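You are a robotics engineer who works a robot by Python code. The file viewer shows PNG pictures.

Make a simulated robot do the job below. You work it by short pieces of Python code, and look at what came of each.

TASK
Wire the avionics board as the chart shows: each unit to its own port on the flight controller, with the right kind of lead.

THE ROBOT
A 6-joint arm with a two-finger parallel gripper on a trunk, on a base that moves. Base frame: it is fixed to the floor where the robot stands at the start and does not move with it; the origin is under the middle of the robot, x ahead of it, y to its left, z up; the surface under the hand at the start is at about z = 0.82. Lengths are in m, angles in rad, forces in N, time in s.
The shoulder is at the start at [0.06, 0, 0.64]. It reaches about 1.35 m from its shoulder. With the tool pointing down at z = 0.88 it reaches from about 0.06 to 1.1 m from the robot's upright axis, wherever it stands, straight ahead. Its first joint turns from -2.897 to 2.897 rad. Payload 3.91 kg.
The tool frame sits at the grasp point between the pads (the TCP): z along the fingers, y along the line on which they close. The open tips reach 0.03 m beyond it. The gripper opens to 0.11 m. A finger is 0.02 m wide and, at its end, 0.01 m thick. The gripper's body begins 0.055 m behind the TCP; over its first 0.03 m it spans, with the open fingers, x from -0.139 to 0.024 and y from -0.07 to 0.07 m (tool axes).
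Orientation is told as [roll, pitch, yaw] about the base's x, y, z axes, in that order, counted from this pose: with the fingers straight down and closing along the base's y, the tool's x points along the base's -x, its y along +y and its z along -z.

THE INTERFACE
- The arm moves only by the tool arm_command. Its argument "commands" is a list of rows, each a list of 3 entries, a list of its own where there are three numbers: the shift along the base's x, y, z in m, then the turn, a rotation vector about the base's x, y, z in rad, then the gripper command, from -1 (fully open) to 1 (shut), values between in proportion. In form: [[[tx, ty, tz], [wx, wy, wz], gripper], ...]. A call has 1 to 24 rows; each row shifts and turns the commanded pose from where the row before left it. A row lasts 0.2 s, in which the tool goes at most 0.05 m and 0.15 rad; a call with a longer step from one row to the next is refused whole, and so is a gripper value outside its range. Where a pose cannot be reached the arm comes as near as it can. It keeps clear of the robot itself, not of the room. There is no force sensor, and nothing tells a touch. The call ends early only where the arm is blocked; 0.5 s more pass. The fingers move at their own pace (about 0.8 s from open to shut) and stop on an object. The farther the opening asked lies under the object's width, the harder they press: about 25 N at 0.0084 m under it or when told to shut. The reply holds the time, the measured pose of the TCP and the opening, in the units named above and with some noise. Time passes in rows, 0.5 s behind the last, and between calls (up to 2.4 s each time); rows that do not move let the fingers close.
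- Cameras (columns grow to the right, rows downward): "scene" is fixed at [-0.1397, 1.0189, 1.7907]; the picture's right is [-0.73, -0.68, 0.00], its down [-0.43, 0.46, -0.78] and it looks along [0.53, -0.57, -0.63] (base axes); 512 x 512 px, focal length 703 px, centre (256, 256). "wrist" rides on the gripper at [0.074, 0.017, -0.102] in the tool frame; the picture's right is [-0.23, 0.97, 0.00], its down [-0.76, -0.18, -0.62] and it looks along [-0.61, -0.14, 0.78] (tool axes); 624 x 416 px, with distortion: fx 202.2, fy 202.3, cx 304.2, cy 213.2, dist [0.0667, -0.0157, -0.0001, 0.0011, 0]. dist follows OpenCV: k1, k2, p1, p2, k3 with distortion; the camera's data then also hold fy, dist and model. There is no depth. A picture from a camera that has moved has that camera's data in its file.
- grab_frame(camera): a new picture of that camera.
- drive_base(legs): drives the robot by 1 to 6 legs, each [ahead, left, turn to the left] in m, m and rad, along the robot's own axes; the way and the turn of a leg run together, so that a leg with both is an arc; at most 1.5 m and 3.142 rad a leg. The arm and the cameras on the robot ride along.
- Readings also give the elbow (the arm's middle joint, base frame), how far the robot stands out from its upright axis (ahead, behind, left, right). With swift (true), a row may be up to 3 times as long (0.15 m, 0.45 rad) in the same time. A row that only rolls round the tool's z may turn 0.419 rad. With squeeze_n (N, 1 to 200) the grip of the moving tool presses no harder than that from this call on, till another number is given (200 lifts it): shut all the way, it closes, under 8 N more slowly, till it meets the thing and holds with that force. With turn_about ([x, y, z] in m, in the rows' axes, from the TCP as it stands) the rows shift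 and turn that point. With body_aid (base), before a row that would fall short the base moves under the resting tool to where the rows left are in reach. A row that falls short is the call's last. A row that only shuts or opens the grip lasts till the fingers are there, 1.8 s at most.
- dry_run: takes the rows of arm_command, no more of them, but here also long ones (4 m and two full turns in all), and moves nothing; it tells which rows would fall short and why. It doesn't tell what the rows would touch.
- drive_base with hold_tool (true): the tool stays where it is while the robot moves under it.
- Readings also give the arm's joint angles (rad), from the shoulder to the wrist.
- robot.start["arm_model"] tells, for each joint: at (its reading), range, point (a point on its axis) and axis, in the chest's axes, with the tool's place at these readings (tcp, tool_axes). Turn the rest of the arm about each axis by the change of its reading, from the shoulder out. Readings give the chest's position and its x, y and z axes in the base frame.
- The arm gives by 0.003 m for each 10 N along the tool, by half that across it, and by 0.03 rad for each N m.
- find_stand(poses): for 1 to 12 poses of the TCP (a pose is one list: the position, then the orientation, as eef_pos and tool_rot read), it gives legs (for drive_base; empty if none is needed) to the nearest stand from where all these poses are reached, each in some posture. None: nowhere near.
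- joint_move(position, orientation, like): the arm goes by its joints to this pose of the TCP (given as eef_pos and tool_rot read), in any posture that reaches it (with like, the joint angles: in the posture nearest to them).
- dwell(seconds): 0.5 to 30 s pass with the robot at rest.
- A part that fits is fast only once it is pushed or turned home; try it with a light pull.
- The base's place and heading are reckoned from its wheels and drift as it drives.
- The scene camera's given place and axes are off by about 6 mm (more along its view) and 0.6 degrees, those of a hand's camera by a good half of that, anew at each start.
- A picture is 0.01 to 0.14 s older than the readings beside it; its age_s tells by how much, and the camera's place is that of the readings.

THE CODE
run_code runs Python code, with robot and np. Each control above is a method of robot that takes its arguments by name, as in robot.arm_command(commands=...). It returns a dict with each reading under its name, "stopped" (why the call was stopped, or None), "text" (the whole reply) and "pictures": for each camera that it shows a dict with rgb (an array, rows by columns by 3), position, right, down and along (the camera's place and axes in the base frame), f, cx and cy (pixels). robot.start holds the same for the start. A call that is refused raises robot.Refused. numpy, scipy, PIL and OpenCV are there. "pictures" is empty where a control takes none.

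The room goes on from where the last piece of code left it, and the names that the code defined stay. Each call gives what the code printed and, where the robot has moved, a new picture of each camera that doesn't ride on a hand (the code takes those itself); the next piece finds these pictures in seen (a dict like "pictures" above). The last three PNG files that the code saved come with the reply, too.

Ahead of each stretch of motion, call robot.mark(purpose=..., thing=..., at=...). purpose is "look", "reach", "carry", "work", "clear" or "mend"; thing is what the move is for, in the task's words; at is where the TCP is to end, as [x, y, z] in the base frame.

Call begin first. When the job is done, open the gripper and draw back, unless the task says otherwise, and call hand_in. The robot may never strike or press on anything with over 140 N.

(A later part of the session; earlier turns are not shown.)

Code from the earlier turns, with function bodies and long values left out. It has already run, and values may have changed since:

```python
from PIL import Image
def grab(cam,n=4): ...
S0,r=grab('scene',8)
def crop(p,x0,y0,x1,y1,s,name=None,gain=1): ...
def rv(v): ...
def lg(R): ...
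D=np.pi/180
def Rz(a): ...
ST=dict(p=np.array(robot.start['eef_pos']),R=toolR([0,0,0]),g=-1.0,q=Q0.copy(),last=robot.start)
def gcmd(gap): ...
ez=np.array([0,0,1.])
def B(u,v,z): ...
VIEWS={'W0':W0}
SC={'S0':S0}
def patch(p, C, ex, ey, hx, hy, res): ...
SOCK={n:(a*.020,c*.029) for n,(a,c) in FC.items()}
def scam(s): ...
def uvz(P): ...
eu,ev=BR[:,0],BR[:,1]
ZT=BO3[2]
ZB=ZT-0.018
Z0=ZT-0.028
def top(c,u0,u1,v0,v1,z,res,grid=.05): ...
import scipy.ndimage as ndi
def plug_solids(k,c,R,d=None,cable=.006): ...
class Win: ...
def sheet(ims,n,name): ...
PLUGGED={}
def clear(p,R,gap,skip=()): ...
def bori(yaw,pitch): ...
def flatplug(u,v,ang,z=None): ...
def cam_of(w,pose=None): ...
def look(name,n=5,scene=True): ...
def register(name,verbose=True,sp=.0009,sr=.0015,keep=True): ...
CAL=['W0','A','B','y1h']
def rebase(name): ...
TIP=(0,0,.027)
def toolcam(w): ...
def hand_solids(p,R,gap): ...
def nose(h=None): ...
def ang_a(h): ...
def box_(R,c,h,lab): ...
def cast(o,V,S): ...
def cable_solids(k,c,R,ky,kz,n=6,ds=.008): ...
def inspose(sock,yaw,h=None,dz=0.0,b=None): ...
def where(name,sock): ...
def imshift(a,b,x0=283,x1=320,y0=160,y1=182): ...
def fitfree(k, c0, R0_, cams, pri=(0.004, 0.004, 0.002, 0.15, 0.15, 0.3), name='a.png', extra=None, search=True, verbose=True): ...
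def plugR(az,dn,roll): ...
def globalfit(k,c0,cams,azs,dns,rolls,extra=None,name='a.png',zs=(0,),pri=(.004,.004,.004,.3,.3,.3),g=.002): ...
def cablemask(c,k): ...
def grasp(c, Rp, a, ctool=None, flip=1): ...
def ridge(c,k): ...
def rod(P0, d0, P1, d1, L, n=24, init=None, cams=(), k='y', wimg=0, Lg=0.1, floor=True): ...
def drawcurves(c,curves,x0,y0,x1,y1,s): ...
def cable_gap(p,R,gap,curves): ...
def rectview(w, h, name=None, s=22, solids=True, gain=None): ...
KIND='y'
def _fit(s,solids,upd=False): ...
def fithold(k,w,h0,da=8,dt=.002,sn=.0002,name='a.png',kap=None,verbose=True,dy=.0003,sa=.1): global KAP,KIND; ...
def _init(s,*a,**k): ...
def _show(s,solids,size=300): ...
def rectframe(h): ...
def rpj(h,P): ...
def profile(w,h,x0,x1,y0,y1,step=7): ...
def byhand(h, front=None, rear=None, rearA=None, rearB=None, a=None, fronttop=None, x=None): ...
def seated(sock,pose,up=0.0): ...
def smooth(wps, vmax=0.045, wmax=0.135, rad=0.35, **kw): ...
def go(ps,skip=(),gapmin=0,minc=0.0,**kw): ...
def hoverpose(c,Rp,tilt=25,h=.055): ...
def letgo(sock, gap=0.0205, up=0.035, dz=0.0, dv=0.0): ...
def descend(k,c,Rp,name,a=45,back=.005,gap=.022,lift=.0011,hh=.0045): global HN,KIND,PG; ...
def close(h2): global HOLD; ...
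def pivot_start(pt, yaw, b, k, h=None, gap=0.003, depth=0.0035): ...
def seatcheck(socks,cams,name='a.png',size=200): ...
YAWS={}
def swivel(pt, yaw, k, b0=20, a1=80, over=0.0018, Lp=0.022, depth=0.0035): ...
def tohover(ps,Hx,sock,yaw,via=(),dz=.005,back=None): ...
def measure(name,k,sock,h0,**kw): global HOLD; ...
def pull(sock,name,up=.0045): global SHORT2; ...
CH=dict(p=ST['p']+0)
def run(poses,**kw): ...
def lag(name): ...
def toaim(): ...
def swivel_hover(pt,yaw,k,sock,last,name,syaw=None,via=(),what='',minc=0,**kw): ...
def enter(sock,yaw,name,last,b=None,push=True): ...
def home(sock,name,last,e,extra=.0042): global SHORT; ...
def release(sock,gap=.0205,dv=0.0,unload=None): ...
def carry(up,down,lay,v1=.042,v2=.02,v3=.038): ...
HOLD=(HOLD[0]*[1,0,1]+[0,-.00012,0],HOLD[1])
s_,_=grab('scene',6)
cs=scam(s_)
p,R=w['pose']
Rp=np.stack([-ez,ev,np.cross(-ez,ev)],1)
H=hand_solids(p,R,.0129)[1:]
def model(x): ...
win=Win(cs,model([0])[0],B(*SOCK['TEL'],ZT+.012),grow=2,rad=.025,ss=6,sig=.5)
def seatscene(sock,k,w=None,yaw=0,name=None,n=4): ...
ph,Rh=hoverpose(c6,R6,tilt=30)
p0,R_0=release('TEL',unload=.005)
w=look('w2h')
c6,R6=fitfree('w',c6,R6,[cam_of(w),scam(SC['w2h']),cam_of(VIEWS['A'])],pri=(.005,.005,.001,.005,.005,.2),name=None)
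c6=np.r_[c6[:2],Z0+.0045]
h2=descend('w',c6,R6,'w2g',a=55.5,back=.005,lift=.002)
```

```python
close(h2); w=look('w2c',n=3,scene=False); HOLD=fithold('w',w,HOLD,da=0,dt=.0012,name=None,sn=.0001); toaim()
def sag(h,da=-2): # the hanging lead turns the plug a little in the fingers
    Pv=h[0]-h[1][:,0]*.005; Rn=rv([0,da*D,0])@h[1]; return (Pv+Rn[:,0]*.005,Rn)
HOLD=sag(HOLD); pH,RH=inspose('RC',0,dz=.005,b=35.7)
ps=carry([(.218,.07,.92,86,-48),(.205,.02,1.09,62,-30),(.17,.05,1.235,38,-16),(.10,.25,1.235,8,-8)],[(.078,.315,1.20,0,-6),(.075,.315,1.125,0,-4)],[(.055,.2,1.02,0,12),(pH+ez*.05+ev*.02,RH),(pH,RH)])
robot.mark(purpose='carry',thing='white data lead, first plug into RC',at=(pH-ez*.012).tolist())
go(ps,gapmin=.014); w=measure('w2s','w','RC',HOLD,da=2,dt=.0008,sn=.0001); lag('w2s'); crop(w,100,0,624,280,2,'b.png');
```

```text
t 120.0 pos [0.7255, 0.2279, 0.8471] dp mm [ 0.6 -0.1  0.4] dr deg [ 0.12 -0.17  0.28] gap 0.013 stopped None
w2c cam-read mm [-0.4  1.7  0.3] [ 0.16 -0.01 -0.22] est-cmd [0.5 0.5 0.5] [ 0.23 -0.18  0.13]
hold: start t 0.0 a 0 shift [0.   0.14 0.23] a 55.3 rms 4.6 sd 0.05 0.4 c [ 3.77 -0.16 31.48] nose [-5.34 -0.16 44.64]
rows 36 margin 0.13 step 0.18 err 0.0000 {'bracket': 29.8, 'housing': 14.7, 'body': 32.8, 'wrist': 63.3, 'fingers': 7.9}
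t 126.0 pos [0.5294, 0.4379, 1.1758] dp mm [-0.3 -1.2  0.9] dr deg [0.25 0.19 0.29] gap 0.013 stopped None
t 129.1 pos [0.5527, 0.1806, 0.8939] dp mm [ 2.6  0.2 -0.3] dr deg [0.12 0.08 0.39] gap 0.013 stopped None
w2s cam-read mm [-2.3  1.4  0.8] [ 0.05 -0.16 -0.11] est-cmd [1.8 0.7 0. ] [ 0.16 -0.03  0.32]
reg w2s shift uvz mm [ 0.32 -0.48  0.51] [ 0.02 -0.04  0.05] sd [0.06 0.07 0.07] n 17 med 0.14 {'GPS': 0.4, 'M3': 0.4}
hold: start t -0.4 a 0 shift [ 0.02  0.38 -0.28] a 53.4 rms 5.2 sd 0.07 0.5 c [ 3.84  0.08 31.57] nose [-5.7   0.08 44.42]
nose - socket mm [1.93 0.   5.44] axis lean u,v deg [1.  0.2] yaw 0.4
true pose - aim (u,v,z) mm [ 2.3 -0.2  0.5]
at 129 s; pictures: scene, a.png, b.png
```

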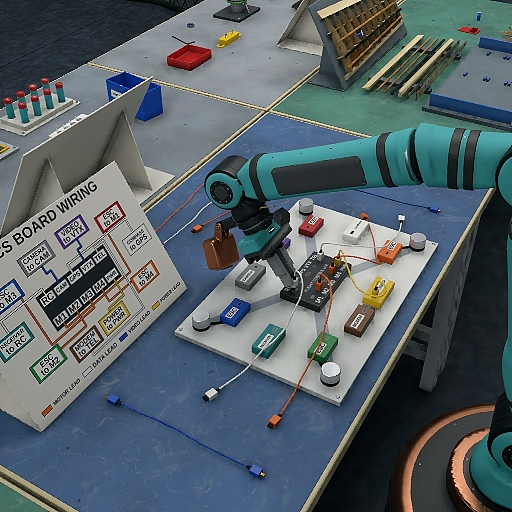

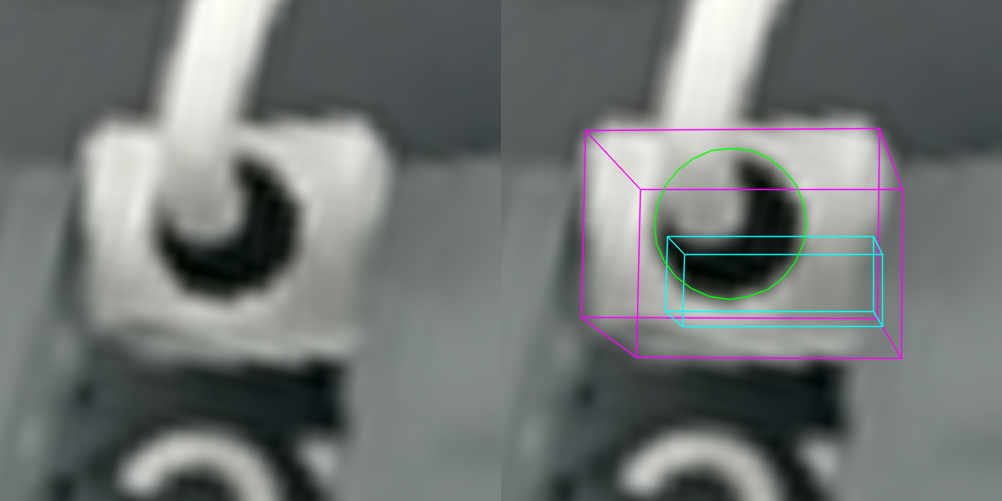

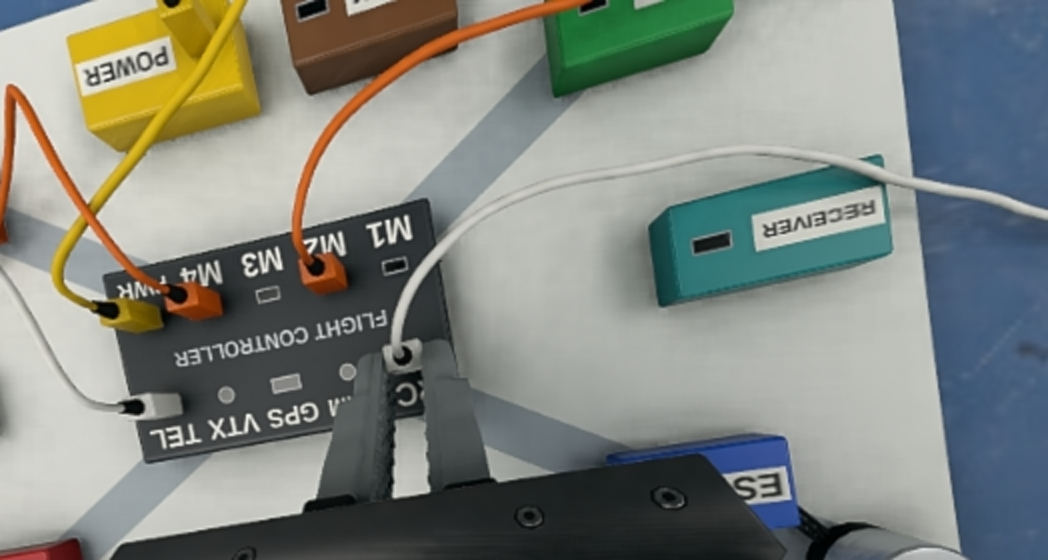

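```python
def enter(sock,yaw,name,last,b=None,k=None,total=.0128):
    rebase(last); p,R=VIEWS[last]['pose']; z=(p+R@nose())[2]-ZT; l0=p-CH['p']
    p4,R4=inspose(sock,yaw,dz=.001,b=b); robot.mark(purpose='work',thing='push the plug into '+sock,at=(p4-ez*.008).tolist())
    run([(p4+ez*max((z-.001)/2,.0012),R4,1.0),(p4,R4,1.0),(p4-ez*.0032,R4,1.0),(p4-ez*.0068,R4,1.0)],squeeze_n=200)
    w=look(name+'t',n=4,scene=False); register(name+'t'); e=where(name+'t',sock)
    print('plug shift in the fingers px',np.round(imshift(last,name+'t',294,308,166,184),2))
    if e[2]>-.0021: print('NOT IN'); rectview(w,HOLD,'a.png'); return False
    return home(sock,name,last,e,total-.0058,yaw,k)
def home(sock,name,last,e,d,yaw=0,k=None):
    p5=ST['p'].copy(); R5=ST['R'].copy()
    run([(p5-ez*d*f,R5,1.0) for f in(.38,.72,1)]); w=look(name+'u',n=4); register(name+'u'); e=where(name+'u',sock); lag(name+'u')
    print('pressing mm %.1f'%((w['pose'][0]-ST['p'])[2]*1e3),'plug shift px',np.round(imshift(last,name+'u',294,308,166,184),2)); seatscene(sock,k or KIND,w,yaw=YAWS.get(sock,0))
    return True
HOLD=(HOLD[0]*[1,0,1]+[0,-.0001,0],HOLD[1]); CAL.append('w2s'); enter('RC',0,'w2i','w2s',b=35.9)
```

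```text
t 130.4 pos [0.5503, 0.1802, 0.8901] dp mm [-0.2 -0.2  6.8] dr deg [-0.21  0.74 -0.05] gap 0.013 stopped None
w2it cam-read mm [-0.8  0.9 -0.9] [0.12 0.04 0.  ] est-cmd [-0.5  0.1  6.4] [-0.13  0.77 -0.04]
reg w2it shift uvz mm [-0.45 -0.53  0.54] [ 0.02  0.02 -0.05] sd [0.06 0.06 0.07] n 16 med 0.11 {'GPS': 0.5}
nose - socket mm [-1.55 -0.27  1.46] axis lean u,v deg [-0.1  0.1] yaw -0.1
plug shift in the fingers px [-0.11 -0.02  0.99]
NOT IN
at 130 s; pictures: scene, a.png
```

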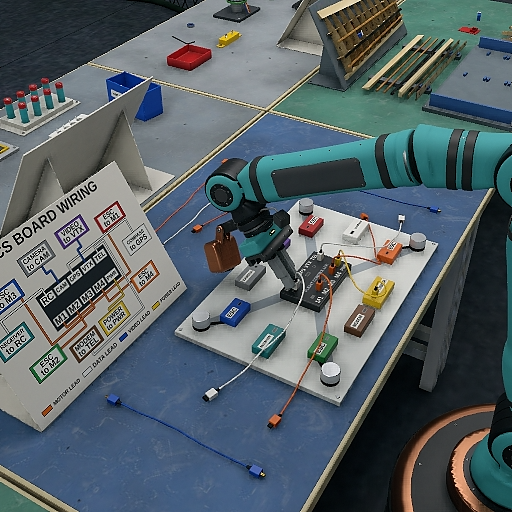

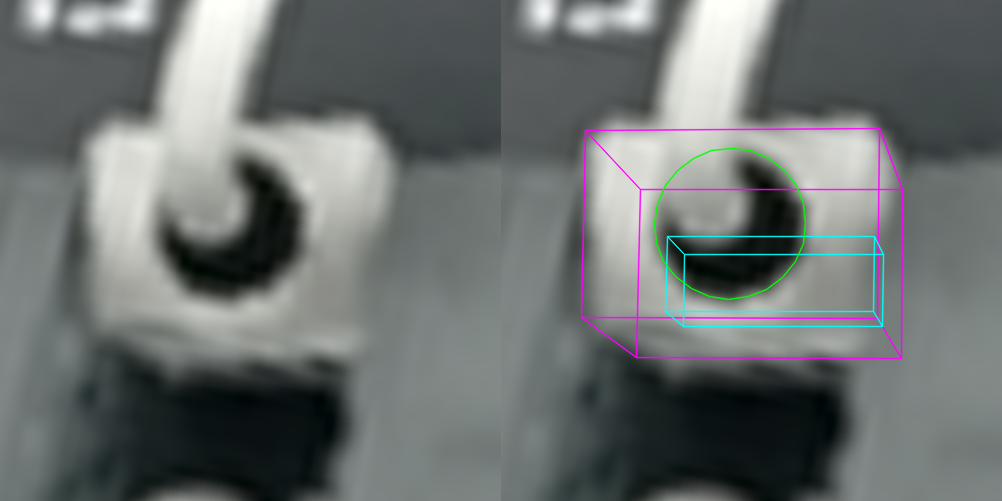

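```python
HOLD=(HOLD[0]+HOLD[1][:,0]*.0015,HOLD[1]); lag('w2it')
robot.mark(purpose='mend',thing='re-centre the white plug over RC',at=(ST['p']+ez*.009).tolist())
p5=ST['p'].copy(); R5=ST['R'].copy()
run([(p5+ez*.0055,R5,1.0),(p5+ez*.0088+eu*.0015+ev*.0001,R5,1.0)]); w=look('w2r',n=6,scene=False); register('w2r'); HOLD=fithold('w',w,HOLD,da=0,dt=.0004,sn=.0001,name=None); e=where('w2r','RC'); lag('w2r')
```

```text
true pose - aim (u,v,z) mm [ 1.3 -0.5  7.5]
t 131.2 pos [0.5499, 0.1815, 0.8926] dp mm [-2.1  0.7  0.5] dr deg [-0.04 -0.04  0.01] gap 0.0131 stopped None
w2r cam-read mm [-0.5  0.2 -0.6] [ 0.06  0.06 -0.22] est-cmd [-2.2  0.7  0.2] [ 0.   -0.   -0.14]
reg w2r shift uvz mm [ 0.51 -1.33  0.45] [ 0.04 -0.05  0.05] sd [0.06 0.06 0.07] n 16 med 0.12 {'GPS': 0.4}
hold: start t -0.4 a 0 shift [0.02 0.19 0.1 ] a 49.8 rms 5.1 sd 0.08 0.5 c [ 2.85 -0.11 32.73] nose [-7.48 -0.11 44.94]
nose - socket mm [ 1.07 -0.04  2.18] axis lean u,v deg [4.4 0. ] yaw -0.1
true pose - aim (u,v,z) mm [ 0.8 -0.3  1.2]
at 132 s; pictures: scene
```

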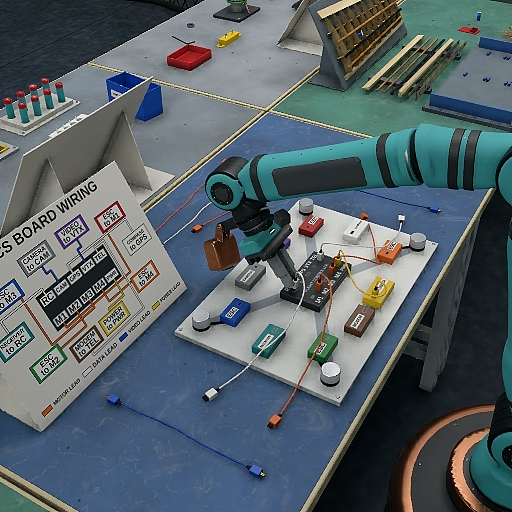

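```python
Hk=(np.array([.00384,-.0001,.03157]),rv([0,(53.4-ang_a(HOLD))*D,0])@HOLD[1]); Hk=(Hk[0]+Hk[1][:,0]*.0015,Hk[1])
print(np.round(imshift('w2s','w2r',294,308,166,181),2))
Image.fromarray(np.hstack([rectview(VIEWS['w2s'],Hk)[:,501:],rectview(w,Hk)])).resize((1127,376)).save('a.png')
HOLD=Hk; e=where('w2r','RC')
```

```text
[-0.28 -0.37  0.94]
nose - socket mm [-0.05 -0.03  2.15] axis lean u,v deg [0.8 0. ] yaw -0.1
at 132 s; pictures: a.png
```

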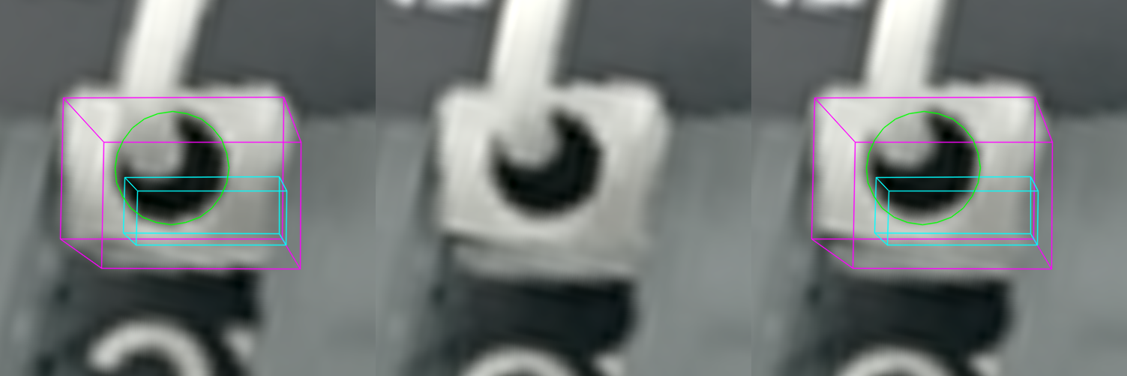

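```python
def edges(w,h,x0,x1,y0,y1):
    d,ex,ey=rectframe(h); im=patch(toolcam(w),h[0],ex,ey,.0125,.0125,.00005)[y0:y1,x0:x1].mean((1,2)); g=np.gradient(ndi.gaussian_filter1d(im,2)); i=np.abs(g).argmax(); return y0+int(i)
for nm in('w2s','w2r'): print(nm,edges(VIEWS[nm],Hk,255,340,100,150),edges(VIEWS[nm],Hk,170,300,345,395))
dA=edges(w,Hk,255,340,100,150)-edges(VIEWS['w2s'],Hk,255,340,100,150); dF=edges(w,Hk,170,300,345,395)-edges(VIEWS['w2s'],Hk,170,300,345,395)
c_,R_=Hk; n=R_[:,0]; t=np.cross(n,[0,1,0]); yA,yF=rpj(Hk,np.array([c_-n*.009-t*.0045,c_+n*.009+t*.0045]))[:,1]
HOLD=byhand(Hk,rearA=yA+dA,fronttop=yF+dF); HOLD=(HOLD[0]*[1,0,1]+[0,-.00015,0],HOLD[1]); e=where('w2r','RC')
p,R=inspose('RC',0,dz=-.0077,b=37); print(clear(p,R,.014))
enter('RC',0,'w2j','w2r',b=37)
```

```text
w2s 118 357
w2r 113 369
by hand: a 50.4 c [ 2.8  -0.09 32.66] nose [-7.41 -0.09 44.98] res [ 0.   0.  -0.  -0.1]
nose - socket mm [ 0.99 -0.08  2.19] axis lean u,v deg [3.8 0. ] yaw -0.1
{'bracket': 15.1, 'housing': 162.6, 'body': 80.2, 'wrist': 108.5, 'fingers': 3.0}
t 132.6 pos [0.5493, 0.1811, 0.8867] dp mm [-0.9  0.7  2.3] dr deg [-0.04  0.41 -0.11] gap 0.013 stopped None
w2jt cam-read mm [ 1.1 -0.1  0.3] [-0.06 -0.19 -0.09] est-cmd [-0.6  0.7  2.4] [-0.08  0.28 -0.18]
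reg w2jt shift uvz mm [ 0.39 -1.47  0.55] [ 0.09 -0.05  0.02] sd [0.06 0.06 0.07] n 16 med 0.13 {'GPS': 0.4, 'VTX': 0.4}
nose - socket mm [-0.27 -0.65 -2.77] axis lean u,v deg [2.4 0.1] yaw -0.2
plug shift in the fingers px [-0.1  -0.31  0.95]
t 133.4 pos [0.5498, 0.1798, 0.8823] dp mm [-0.4 -0.6  4.9] dr deg [-0.11  0.52 -0.19] gap 0.013 stopped None
w2ju cam-read mm [ 1.7  1.9 -0.2] [ 0.01 -0.04  0.01] est-cmd [0.2 0.  4.8] [-0.11  0.49 -0.19]
reg w2ju shift uvz mm [ 0.17 -0.75  0.53] [ 0.08 -0.04  0.01] sd [0.05 0.06 0.07] n 15 med 0.08 {'GPS': 0.5, 'M3': 0.4}
nose - socket mm [-0.06 -0.67 -7.28] axis lean u,v deg [2.2 0.1] yaw -0.2
true pose - aim (u,v,z) mm [ 1.1 -1.1  6.5]
pressing mm 5.4 plug shift px [-0.16 -0.3   0.94]
RC scene: above seat -0.5 mm [34. 32. 32. 35. 37. 38. 39. 39.]
at 133 s; pictures: scene
```

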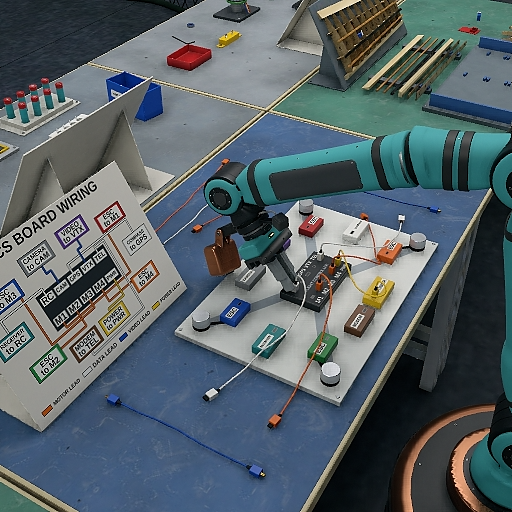

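```python
PLUGGED['RC']='w'
c7,R7=fitfree('b',*flatplug(.167,-.378,3),[scam(SC['w2ju'])],pri=(.005,.005,.0002,.005,.005,.1),name=None)
ph,Rh=hoverpose(c7,R7,tilt=30)
p0,R_0=release('RC',unload=.005)
robot.mark(purpose='reach',thing='blue video lead for VTX, first plug',at=(c7+ez*.025).tolist())
go(smooth([(p0+ez*.05+eu*.04,bori(0,25),None),(B(.14,-.15,.98),bori(0,-5),gcmd(.024)),(ph,Rh,gcmd(.024))],about=TIP,wmax=.145),skip=('RC',))
w=look('b1h'); register('b1h'); lag('b1h')
c7,R7=fitfree('b',c7,R7,[cam_of(w),scam(SC['b1h'])],pri=(.005,.005,.001,.005,.005,.2),name=None); seatscene('RC','w')
crop(w,100,0,624,220,2,'b.png');
```

```text
free b uv [ 172.  -383.1] above board -7.5 table 4.5 az 17.0 nose down -0.0 roll 0.0 rms 0.6 sd [4.75 4.79 0.2 ] [0.3 0.3 5.7]
t 134.6 pos [0.5507, 0.1808, 0.8952] dp mm [1.3 0.2 1. ] dr deg [ 0.12  0.51 -0.08] gap 0.0208 stopped None
rows 13 margin 0.21 step 0.18 err 0.0000 {'bracket': 36.7, 'housing': 126.1, 'body': 98.1, 'wrist': 128.1, 'fingers': 20.1}
t 138.4 pos [0.7649, -0.2261, 0.9054] dp mm [ 1.3  1.5 -1. ] dr deg [-0.23  0.3   0.14] gap 0.0241 stopped None
b1h cam-read mm [-0.2  0.6  2.2] [ 0.13 -0.   -0.1 ] est-cmd [ 1.2  1.7 -0.3] [-0.14  0.3   0.07]
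no features
true pose - aim (u,v,z) mm [ 1.6  1.4 -0.3]
free b uv [ 167.6 -377.2] above board -7.6 table 4.4 az 1.5 nose down 0.1 roll -0.0 rms 4.0 sd [0.24 0.1  0.25] [0.3 0.3 0.5]
RC scene: above seat -0.5 mm [36. 32. 32. 37. 41. 43. 45. 46.]
at 138 s; pictures: scene, b.png
```

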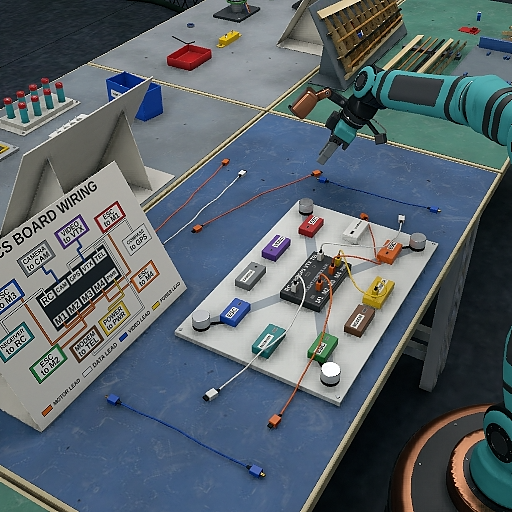

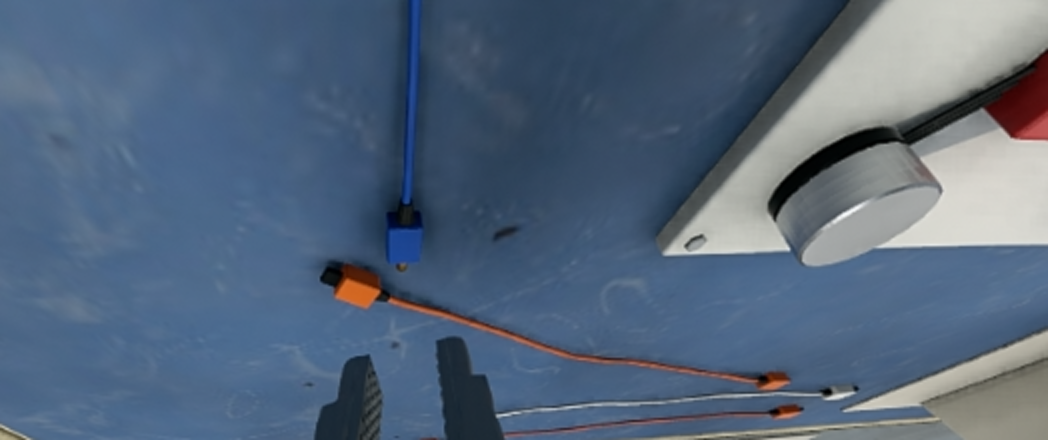

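```python
c7=np.r_[c7[:2],Z0+.0045]
rebase('b1h'); ST['p']=ST['p']*.6+(CH['p']+[.0007,0,0])*.4; h2=descend('b',c7,R7,'b1g',a=55.5,back=.0042,lift=.002); lag('b1g'); Image.open('a.png').resize((668,334)).save('b.png')
d=HN[1].T@(h2[0]-HN[0]); assert np.abs(d).max()<.0025
close(h2); w=look('b1c',n=3,scene=False); HOLD=fithold('b',w,HOLD,da=0,dt=.0012,name=None,sn=.0001); toaim()
HOLD=sag(HOLD,-1.5); pH,RH=inspose('VTX',0,dz=.0045,b=35.7); pH=pH-eu*.0012-ev*.001
ps=carry([(.145,-.377,.91,0,-48),(.06,-.375,1.05,0,-28),(.03,-.36,1.16,0,-14),(.07,-.27,1.165,0,-8)],[(.085,-.225,1.14,0,-6),(.085,-.215,1.07,0,-2)],[(.055,-.125,.99,0,15),(pH+ez*.045-ev*.005,RH),(pH,RH)],v1=.038,v3=.032)
robot.mark(purpose='carry',thing='blue video lead, first plug into VTX',at=(pH-ez*.012).tolist())
go(ps,gapmin=.014); w=measure('b1s','b','VTX',HOLD,da=2,dt=.0008,sn=.0001); lag('b1s'); crop(w,0,0,524,280,2,'c.png');
```

```text
rows 6 margin 0.50 step 0.22 err 0.0000 {'bracket': 138.6, 'housing': 7.3, 'body': 38.2, 'wrist': 56.1, 'fingers': 2.0}
t 140.0 pos [0.7429, -0.2246, 0.8478] dp mm [-2.  -1.6  1.1] dr deg [ 0.02 -0.07 -0.08] gap 0.0229 stopped None
b1g cam-read mm [1.7 1.5 0.8] [ 0.03 -0.01  0.02] est-cmd [-1.4 -1.1  1.4] [ 0.04 -0.08 -0.06]
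plug off its planned place (along, across, up) mm [ 1.67  0.09 -0.93]
true pose - aim (u,v,z) mm [-0.4  0.1  1.3]
t 140.7 pos [0.744, -0.2236, 0.8469] dp mm [-0.9 -0.7  2. ] dr deg [ 0.29 -0.24 -0.03] gap 0.0131 stopped None
b1c cam-read mm [-0.8  0.8  0.9] [ 0.09  0.01 -0.05] est-cmd [-1.1 -0.4  2.3] [ 0.36 -0.24 -0.07]
hold: start t 0.0 a 0 shift [ 0.    0.08 -0.03] a 56.6 rms 3.8 sd 0.15 1.0 c [ 4.12 -0.22 33.42] nose [-4.68 -0.22 46.78]
rows 32 margin 0.13 step 0.21 err 0.0000 {'bracket': 30.7, 'housing': 12.6, 'body': 42.8, 'wrist': 61.2, 'fingers': 6.0}
t 146.0 pos [0.6329, -0.0286, 1.0562] dp mm [ 1.2 -1.4  0.8] dr deg [ 0.27 -0.16 -0.17] gap 0.0131 stopped None
t 148.8 pos [0.57, 0.0941, 0.8957] dp mm [ 0.2 -0.6  0.6] dr deg [ 0.11 -0.27 -0.34] gap 0.0131 stopped None
b1s cam-read mm [0.4 0.5 1.1] [-0.04  0.1   0.03] est-cmd [ 0.4 -0.4  1. ] [ 0.08 -0.2  -0.32]
reg b1s shift uvz mm [ 0.71 -0.4   0.9 ] [-0.02 -0.01  0.07] sd [0.06 0.06 0.06] n 14 med 0.08 {}
hold: start t 0.4 a -2 shift [0.01 0.3  0.27] a 53.5 rms 4.7 sd 0.12 0.7 c [ 3.79  0.   33.2 ] nose [-5.73  0.   46.06]
nose - socket mm [ 0.56 -1.6   6.31] axis lean u,v deg [1. 0.] yaw -0.3
true pose - aim (u,v,z) mm [ 1.  -0.9  1.9]
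at 149 s; pictures: scene, b.png, a.png, c.png
```

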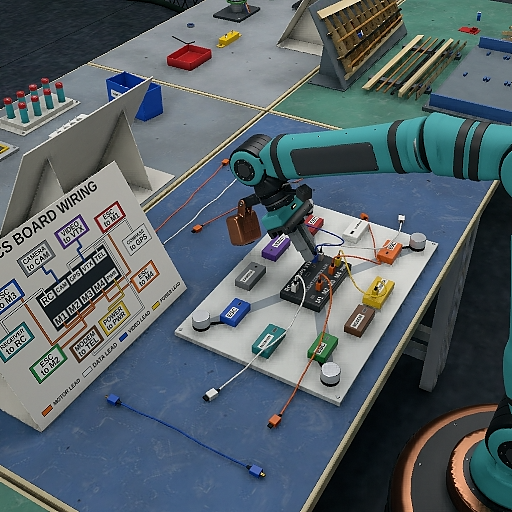

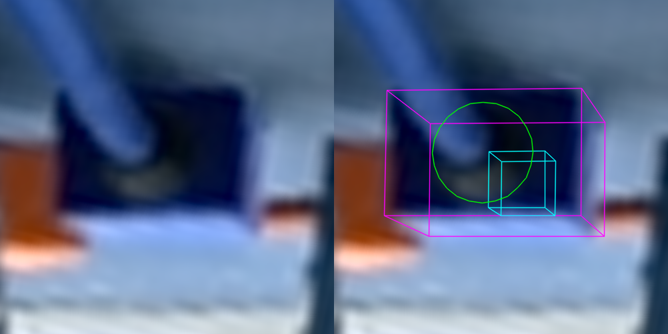

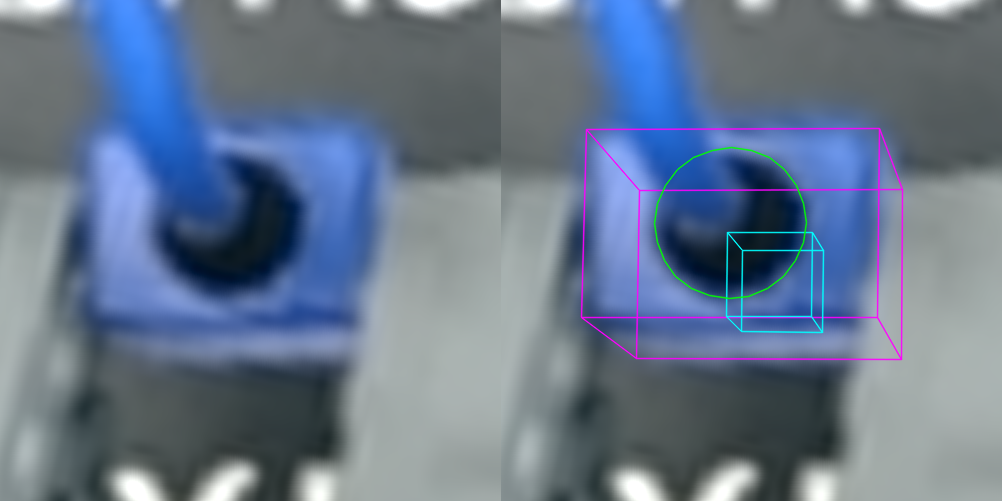

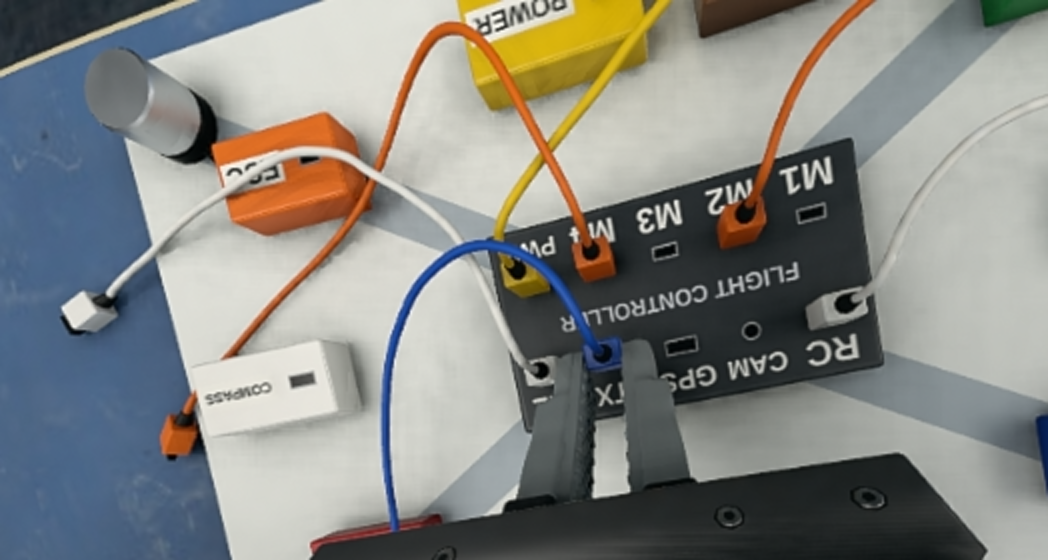

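```python
def centre(sock,yaw,name,last,b=None,dz=.003):
    rebase(last); p4,R4=inspose(sock,yaw,dz=dz,b=b); run([(p4+ez*max((ST['p']-p4)[2]/2,0),R4,1.0),(p4,R4,1.0)],squeeze_n=200)
    w=look(name,n=4,scene=False); register(name,verbose=False); e=where(name,sock); lag(name); return e
def plug_in(sock,yaw,name,last,b=None,k=None):
    p,R=VIEWS[last]['pose']; e=uvz(p+R@nose())-np.r_[SOCK[sock],ZT]; _,R4=inspose(sock,yaw,b=b)
    if np.hypot(*e[:2])>.0009 or np.linalg.norm(lg(R4@R.T))>2*D:
        e=centre(sock,yaw,name+'c',last,b); last=name+'c'
        if np.hypot(*e[:2])>.0012: print('still off'); return False
    return enter(sock,yaw,name,last,b,k)
CAL.append('b1s'); plug_in('VTX',0,'b1i','b1s',b=35.9)
```

```text
t 149.5 pos [0.5707, 0.0968, 0.8928] dp mm [ 0.5  1.2 -0.7] dr deg [-0.32 -0.05  0.21] gap 0.0131 stopped None
b1ic cam-read mm [-0.5  0.3  0.9] [-0.05  0.05 -0.03] est-cmd [ 0.3  1.3 -0.4] [-0.35 -0.01  0.19]
nose - socket mm [ 0.35 -0.18  3.04] axis lean u,v deg [ 0.5 -0.3] yaw 0.3
true pose - aim (u,v,z) mm [ 1.5 -0.7  1.9]
t 150.7 pos [0.5698, 0.0954, 0.885] dp mm [-0.4 -0.2  0.3] dr deg [ 0.36  0.52 -0.25] gap 0.0131 stopped None
b1it cam-read mm [0.5 0.8 0.5] [ 0.03 -0.09 -0.05] est-cmd [-0.2  0.1  0.5] [ 0.38  0.45 -0.28]
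reg b1it shift uvz mm [ 0.77 -0.74  0.04] [ 0.05  0.04 -0.02] sd [0.06 0.05 0.05] n 14 med 0.09 {}
nose - socket mm [ 0.18 -0.13 -5.15] axis lean u,v deg [0.2 0.5] yaw -0.3
plug shift in the fingers px [ 0.03 -0.08  0.99]
t 151.5 pos [0.5719, 0.0962, 0.8839] dp mm [1.7 0.6 6.2] dr deg [ 0.15  0.82 -0.37] gap 0.0132 stopped None
b1iu cam-read mm [-0.8 -0.2 -0.9] [-0.04 -0.08  0.1 ] est-cmd [1.4 0.5 5.9] [ 0.12  0.76 -0.31]
reg b1iu shift uvz mm [-0.72 -0.65 -0.16] [0.08 0.01 0.03] sd [0.06 0.05 0.05] n 14 med 0.08 {}
nose - socket mm [ 0.16 -0.08 -6.79] axis lean u,v deg [-0.1  0.4] yaw -0.3
true pose - aim (u,v,z) mm [ 2.3 -1.1  7.6]
pressing mm 5.7 plug shift px [-0.02 -0.1   0.99]
VTX scene: above seat -0.5 mm [13. 12. 11. 13. 15. 16. 17. 17.]
at 152 s; pictures: scene
```

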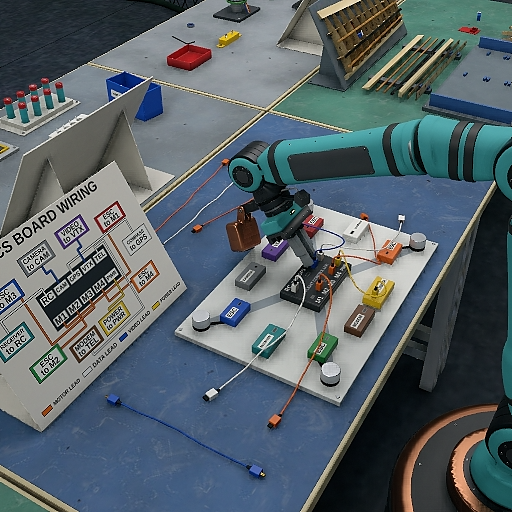

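```python
SHORT=.0057-.0012; w=pull('VTX','b1i',up=.0045); lag('b1iw'); seatscene('VTX','b',w)
a=rectview(w,HOLD); b=rectview(w,seated('VTX',w['pose'])); Image.fromarray(np.hstack([a,b[:,501:]])).resize((1002,334)).save('a.png')
print(np.round(imshift('b1iu','b1iw',294,308,166,184),2))
```

```text
t 152.5 pos [0.5682, 0.0939, 0.8857] dp mm [-2.  -1.7 -2.2] dr deg [ 0.34 -0.02 -0.37] gap 0.0138 stopped None
b1iw cam-read mm [0.3 1.6 1.4] [ 0.03  0.15 -0.01] est-cmd [-1.9 -1.1 -1.7] [ 0.35  0.08 -0.38]
reg b1iw shift uvz mm [ 1.31 -0.09  0.43] [-0.   -0.03 -0.01] sd [0.06 0.05 0.05] n 13 med 0.05 {}
nose - socket mm [-0.87 -0.39 -3.9 ] axis lean u,v deg [0.6 0.4] yaw -0.4
held back by mm 1.3
true pose - aim (u,v,z) mm [ 0.7 -1.5  0.6]
VTX scene: above seat -1.5 mm [12. 12. 13. 13. 14. 14. 14. 14.]
[0.54 0.43 0.91]
at 153 s; pictures: scene, a.png
```

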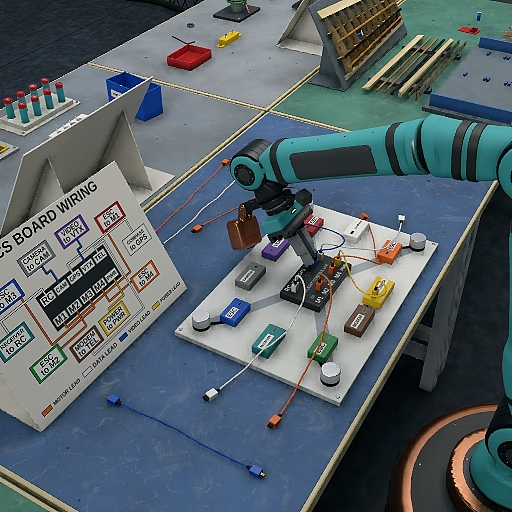

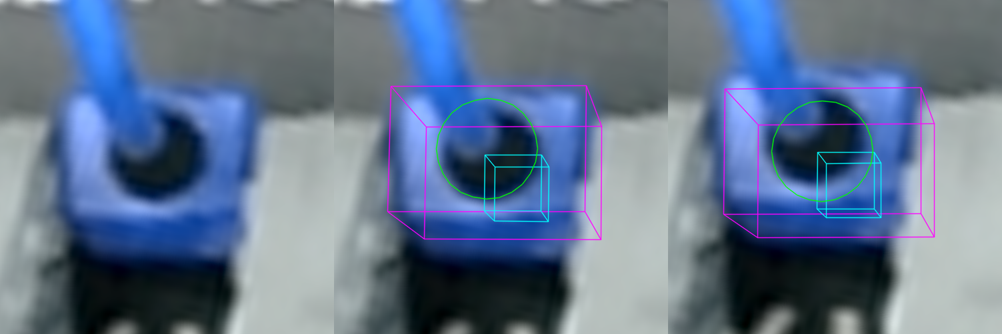

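```python
PLUGGED['VTX']='b'
c8,R8=fitfree('b',*flatplug(.170,.447,0),[scam(SC['b1iw'])],pri=(.005,.005,.0002,.005,.005,.1),name=None)
ph,Rh=hoverpose(c8,R8,tilt=32)
p0,R_0=release('VTX',gap=.0198,unload=0,dv=.0007)
robot.mark(purpose='reach',thing='blue video lead for CAM, first plug',at=(c8+ez*.025).tolist())
go(smooth([(p0+ez*.055+eu*.04,bori(0,24),None),(B(.11,.2,.99),bori(0,-12),gcmd(.024)),(ph,Rh,gcmd(.024))],about=TIP,wmax=.145),skip=('VTX',))
w=look('b2h'); register('b2h'); lag('b2h')
c8,R8=fitfree('b',c8,R8,[cam_of(w),scam(SC['b1iw'])],pri=(.005,.005,.001,.005,.005,.2),name=None)
crop(SC['b2h'],260,160,440,320,6,'c.png');
```

```text
free b uv [171.9 446.7] above board -7.5 table 4.5 az 2.4 nose down 0.0 roll 0.0 rms 4.7 sd [0.31 0.29 0.19] [0.3 0.3 1.6]
t 153.8 pos [0.5688, 0.0963, 0.899] dp mm [ 0.4 -0.3  0. ] dr deg [0.3  0.15 0.09] gap 0.02 stopped None
rows 14 margin 0.21 step 0.10 err 0.0000 {'bracket': 43.8, 'housing': 121.3, 'body': 104.1, 'wrist': 134.7, 'fingers': 24.8}
t 157.1 pos [0.5819, 0.5849, 0.9058] dp mm [-0.7 -0.1 -0.2] dr deg [0.27 0.1  0.15] gap 0.0239 stopped None
b2h cam-read mm [ 1.2  0.8 -0.6] [ 0.06  0.   -0.1 ] est-cmd [-0.3  0.2 -0.4] [0.32 0.1  0.08]
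no features
true pose - aim (u,v,z) mm [-0.3  0.3 -0.4]
free b uv [171.7 447.4] above board -6.7 table 5.3 az 1.8 nose down 0.1 roll 0.0 rms 4.1 sd [0.3  0.12 0.29] [0.3 0.3 0.5]
at 157 s; pictures: scene, c.png
```

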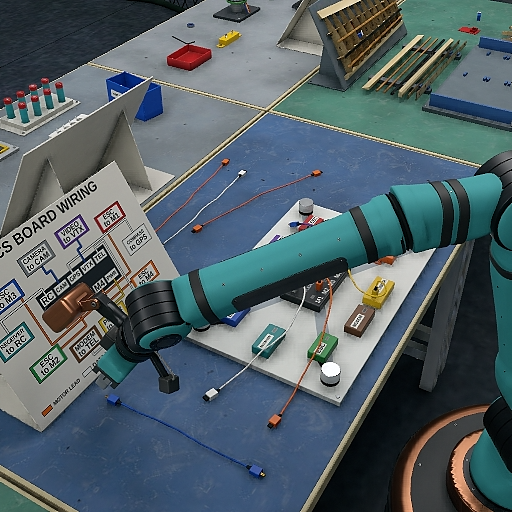

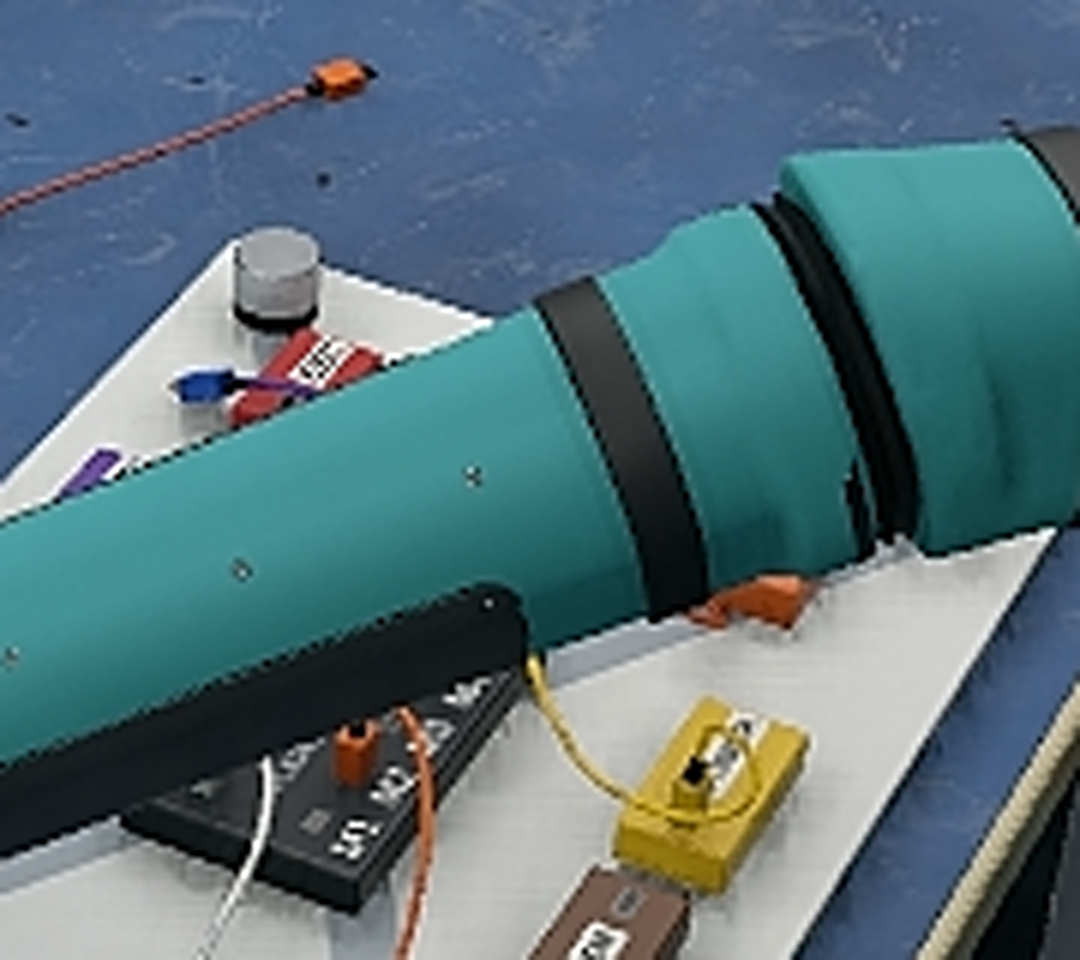

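```python
import inspect
print(PLUGGED, ST, uvz(c8))
```

```text
{'power': 'y', 'PWR': 'y', 'M4': 'o', 'M2': 'o', 'TEL': 'w', 'RC': 'w', 'VTX': 'b'} {'p': array([0.5826, 0.585 , 0.906 ]), 'R': array([[-0.8199, -0.2557,  0.5123],
       [-0.2168,  0.9668,  0.1355],
       [-0.5299, -0.    , -0.848 ]]), 'g': np.float64(0.5636363636363636), 'q': array([-0.927,  0.192,  1.703, -0.452,  0.836,  0.904]), 'last': {'stopped': None, 'text': "clock: 157.1\neef_pos: [0.5819, 0.5849, 0.9058]\ntool_rot: [0.006, -0.558, 0.258]\nfinger_gap: 0.0239\njoint angles: [-0.927, 0.192, 0.0, 1.703, -0.452, 0.836, 0.904]\nelbow: [0.1548, 0.1264, 1.2115]\njoints allow a turn about the tool's z of: [2.094, -3.84]\nrobot x, y, heading: [-0.0012, -0.0018, -0.001]\nstands out: [0.678, 0.305, 0.657, 0.305]\nchest position: [0.0621, 0.0022, 0.639]\nchest axes: [[1.0, 0.0, -0.0028], [0.0, 1.0, -0.0024], [0.0028, 0.0024, 1.0]]", 'clock': 157.1, 'eef_pos': [0.5819, 0.5849, 0.9058], 'tool_rot': [0.006, -0.558, 0.258], 'finger_gap': 0.0239, 'joint angles': [-0.927, 0.192, 0.0, 1.703, -0.452, 0.836, 0.904], 'elbow': [0.1548, 0.1264, 1.2115], "joints allow a turn about the tool's z of": [2.094, -3.84], 'robot x, y, heading': [-0.0012, -0.0018, -0.001], 'stands out': [0.678, 0.305, 0.657, 0.305], 'chest position': [0.0621, 0.0022, 0.639], 'chest axes': [[1.0, 0.0, -0.0028], [0.0, 1.0, -0.0024], [0.0028, 0.0024, 1.0]], 'pictures': {}}} [0.1717 0.4474 0.8251]
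at 157 s; pictures: none, as the robot has not moved
```

```python
c8=np.r_[c8[:2],Z0+.0045] if c8[2]<.82 or True else c8
print(c8, uvz(c8))
robot.mark(purpose='reach',thing='second blue lead, plug for CAM',at=c8.tolist())
rebase('b2h'); h2=descend('b',c8,R8,'b2g',a=55.5,back=.005,lift=.002)
```

```text
[0.5939 0.5887 0.8243] [0.1717 0.4474 0.8243]
rows 5 margin 0.62 step 0.25 err 0.0000 {'bracket': 138.6, 'housing': 7.3, 'body': 38.2, 'wrist': 56.1, 'fingers': 2.0}
t 158.7 pos [0.5714, 0.5834, 0.8478] dp mm [1.1 0.7 1.1] dr deg [-0.2  -0.01  0.26] gap 0.0219 stopped None
b2g cam-read mm [-0.7 -0.1 -1.3] [-0.01 -0.15 -0.09] est-cmd [0.9 0.7 0.7] [-0.2  -0.12  0.19]
plug off its planned place (along, across, up) mm [-1.1   0.39  0.68]
at 159 s; pictures: scene, a.png
```

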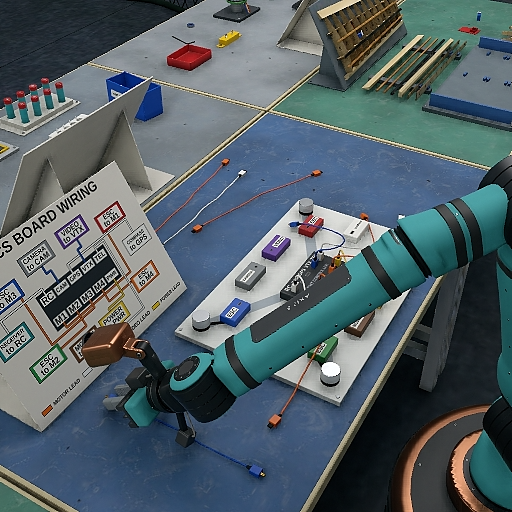

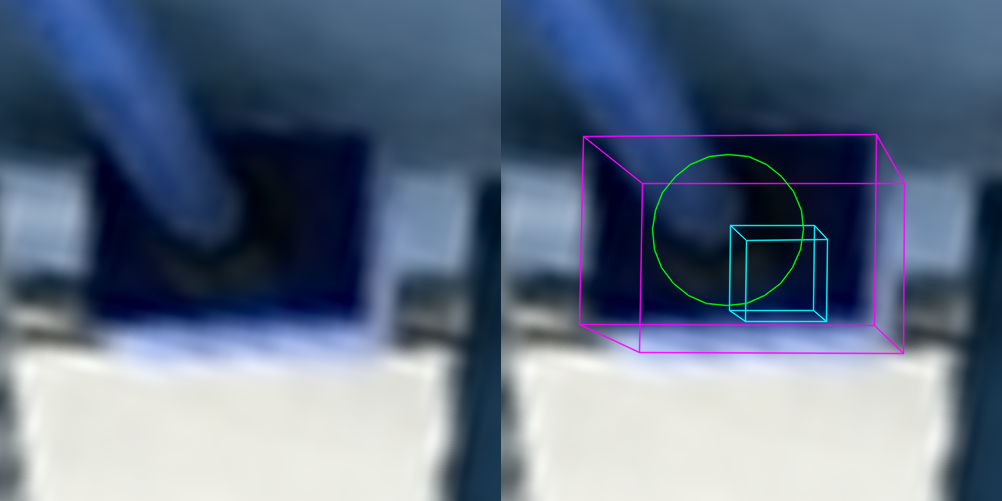

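```python
close(h2); w=look('b2c',n=3,scene=False); HOLD=fithold('b',w,HOLD,da=0,dt=.0012,name='a.png',sn=.0001); toaim(); print(w['gap'])
s_,_=grab('scene',4); cs=scam(s_)
Image.fromarray(top(cs,-.25,.3,-.35,.55,ZB,.001,.05)).save('b.png')
```

```text
t 159.3 pos [0.5715, 0.5836, 0.8481] dp mm [1.3 0.5 1.4] dr deg [-0.26 -0.03  0.1 ] gap 0.0128 stopped None
b2c cam-read mm [-0.6 -0.1 -1.2] [-0.01 -0.07  0.05] est-cmd [1.1 0.4 1. ] [-0.27 -0.08  0.14]
hold: start t 0.0 a 0 shift [0.   0.23 0.  ] a 55.8 rms 3.3 sd 0.12 0.6 c [ 4.67 -0.07 31.42] nose [-4.33 -0.07 44.64]
0.0128
at 159 s; pictures: scene, a.png, b.png
```

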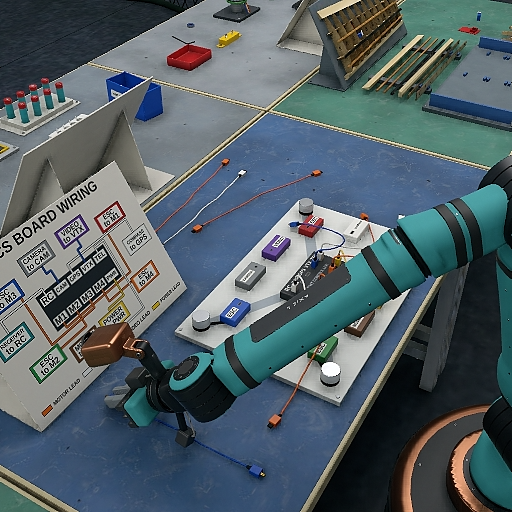

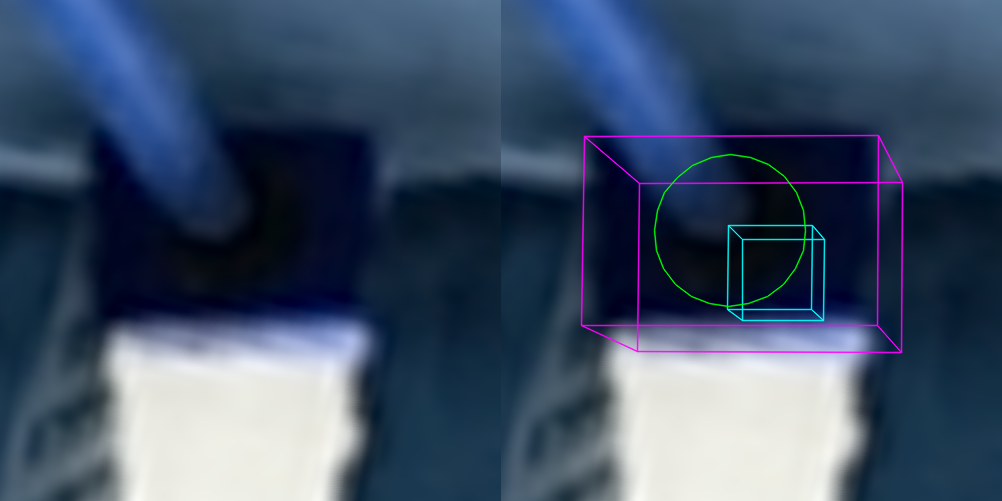

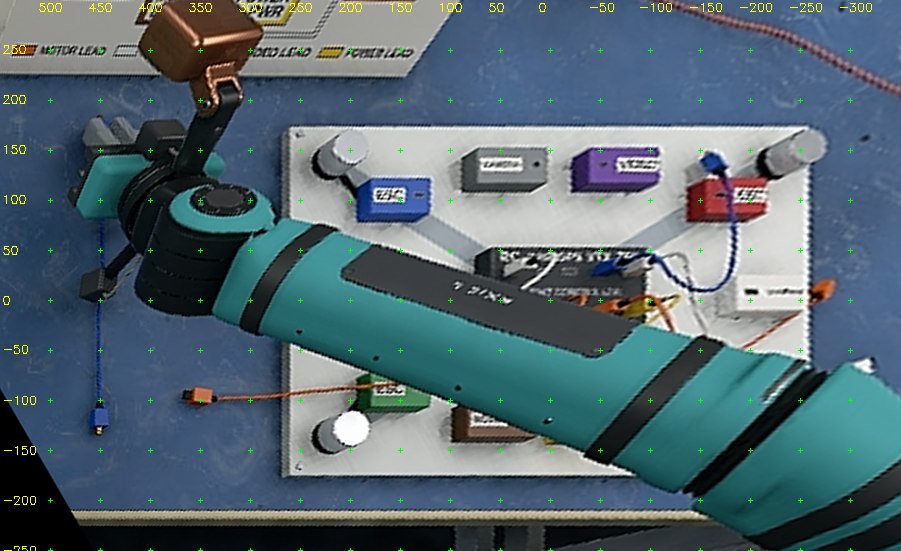

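```python
import linecache
ks=[k for k in linecache.cache if not k.startswith('/')]
HOLD=sag(HOLD,-2); pH,RH=inspose('CAM',0,dz=.0045,b=35.7)
ps=carry([(.15,.447,.91,0,-48),(.065,.445,1.05,0,-28),(.02,.42,1.16,0,-14),(.052,.235,1.16,0,-8)],[],[],v1=.038)
robot.mark(purpose='carry',thing='blue video lead, first plug into CAM',at=(pH-ez*.012).tolist())
go(ps,gapmin=.014); w=look('b2m',n=2); 
crop(SC['b2m'],130,150,400,420,3,'a.png'); crop(w,0,0,624,416,1.6,'b.png');
```

```text
rows 16 margin 0.35 step 0.18 err 0.0000 {'bracket': 144.7, 'housing': 14.9, 'body': 45.0, 'wrist': 63.5, 'fingers': 8.1}
t 163.0 pos [0.5241, 0.3543, 1.1924] dp mm [ 1.3 -1.2  0.8] dr deg [ 0.13 -0.34  0.1 ] gap 0.0127 stopped None
b2m cam-read mm [0.6 1.8 0.4] [ 0.05 -0.04  0.06] est-cmd [ 1.5 -0.6  0.9] [ 0.17 -0.37  0.14]
at 163 s; pictures: scene, a.png, b.png
```

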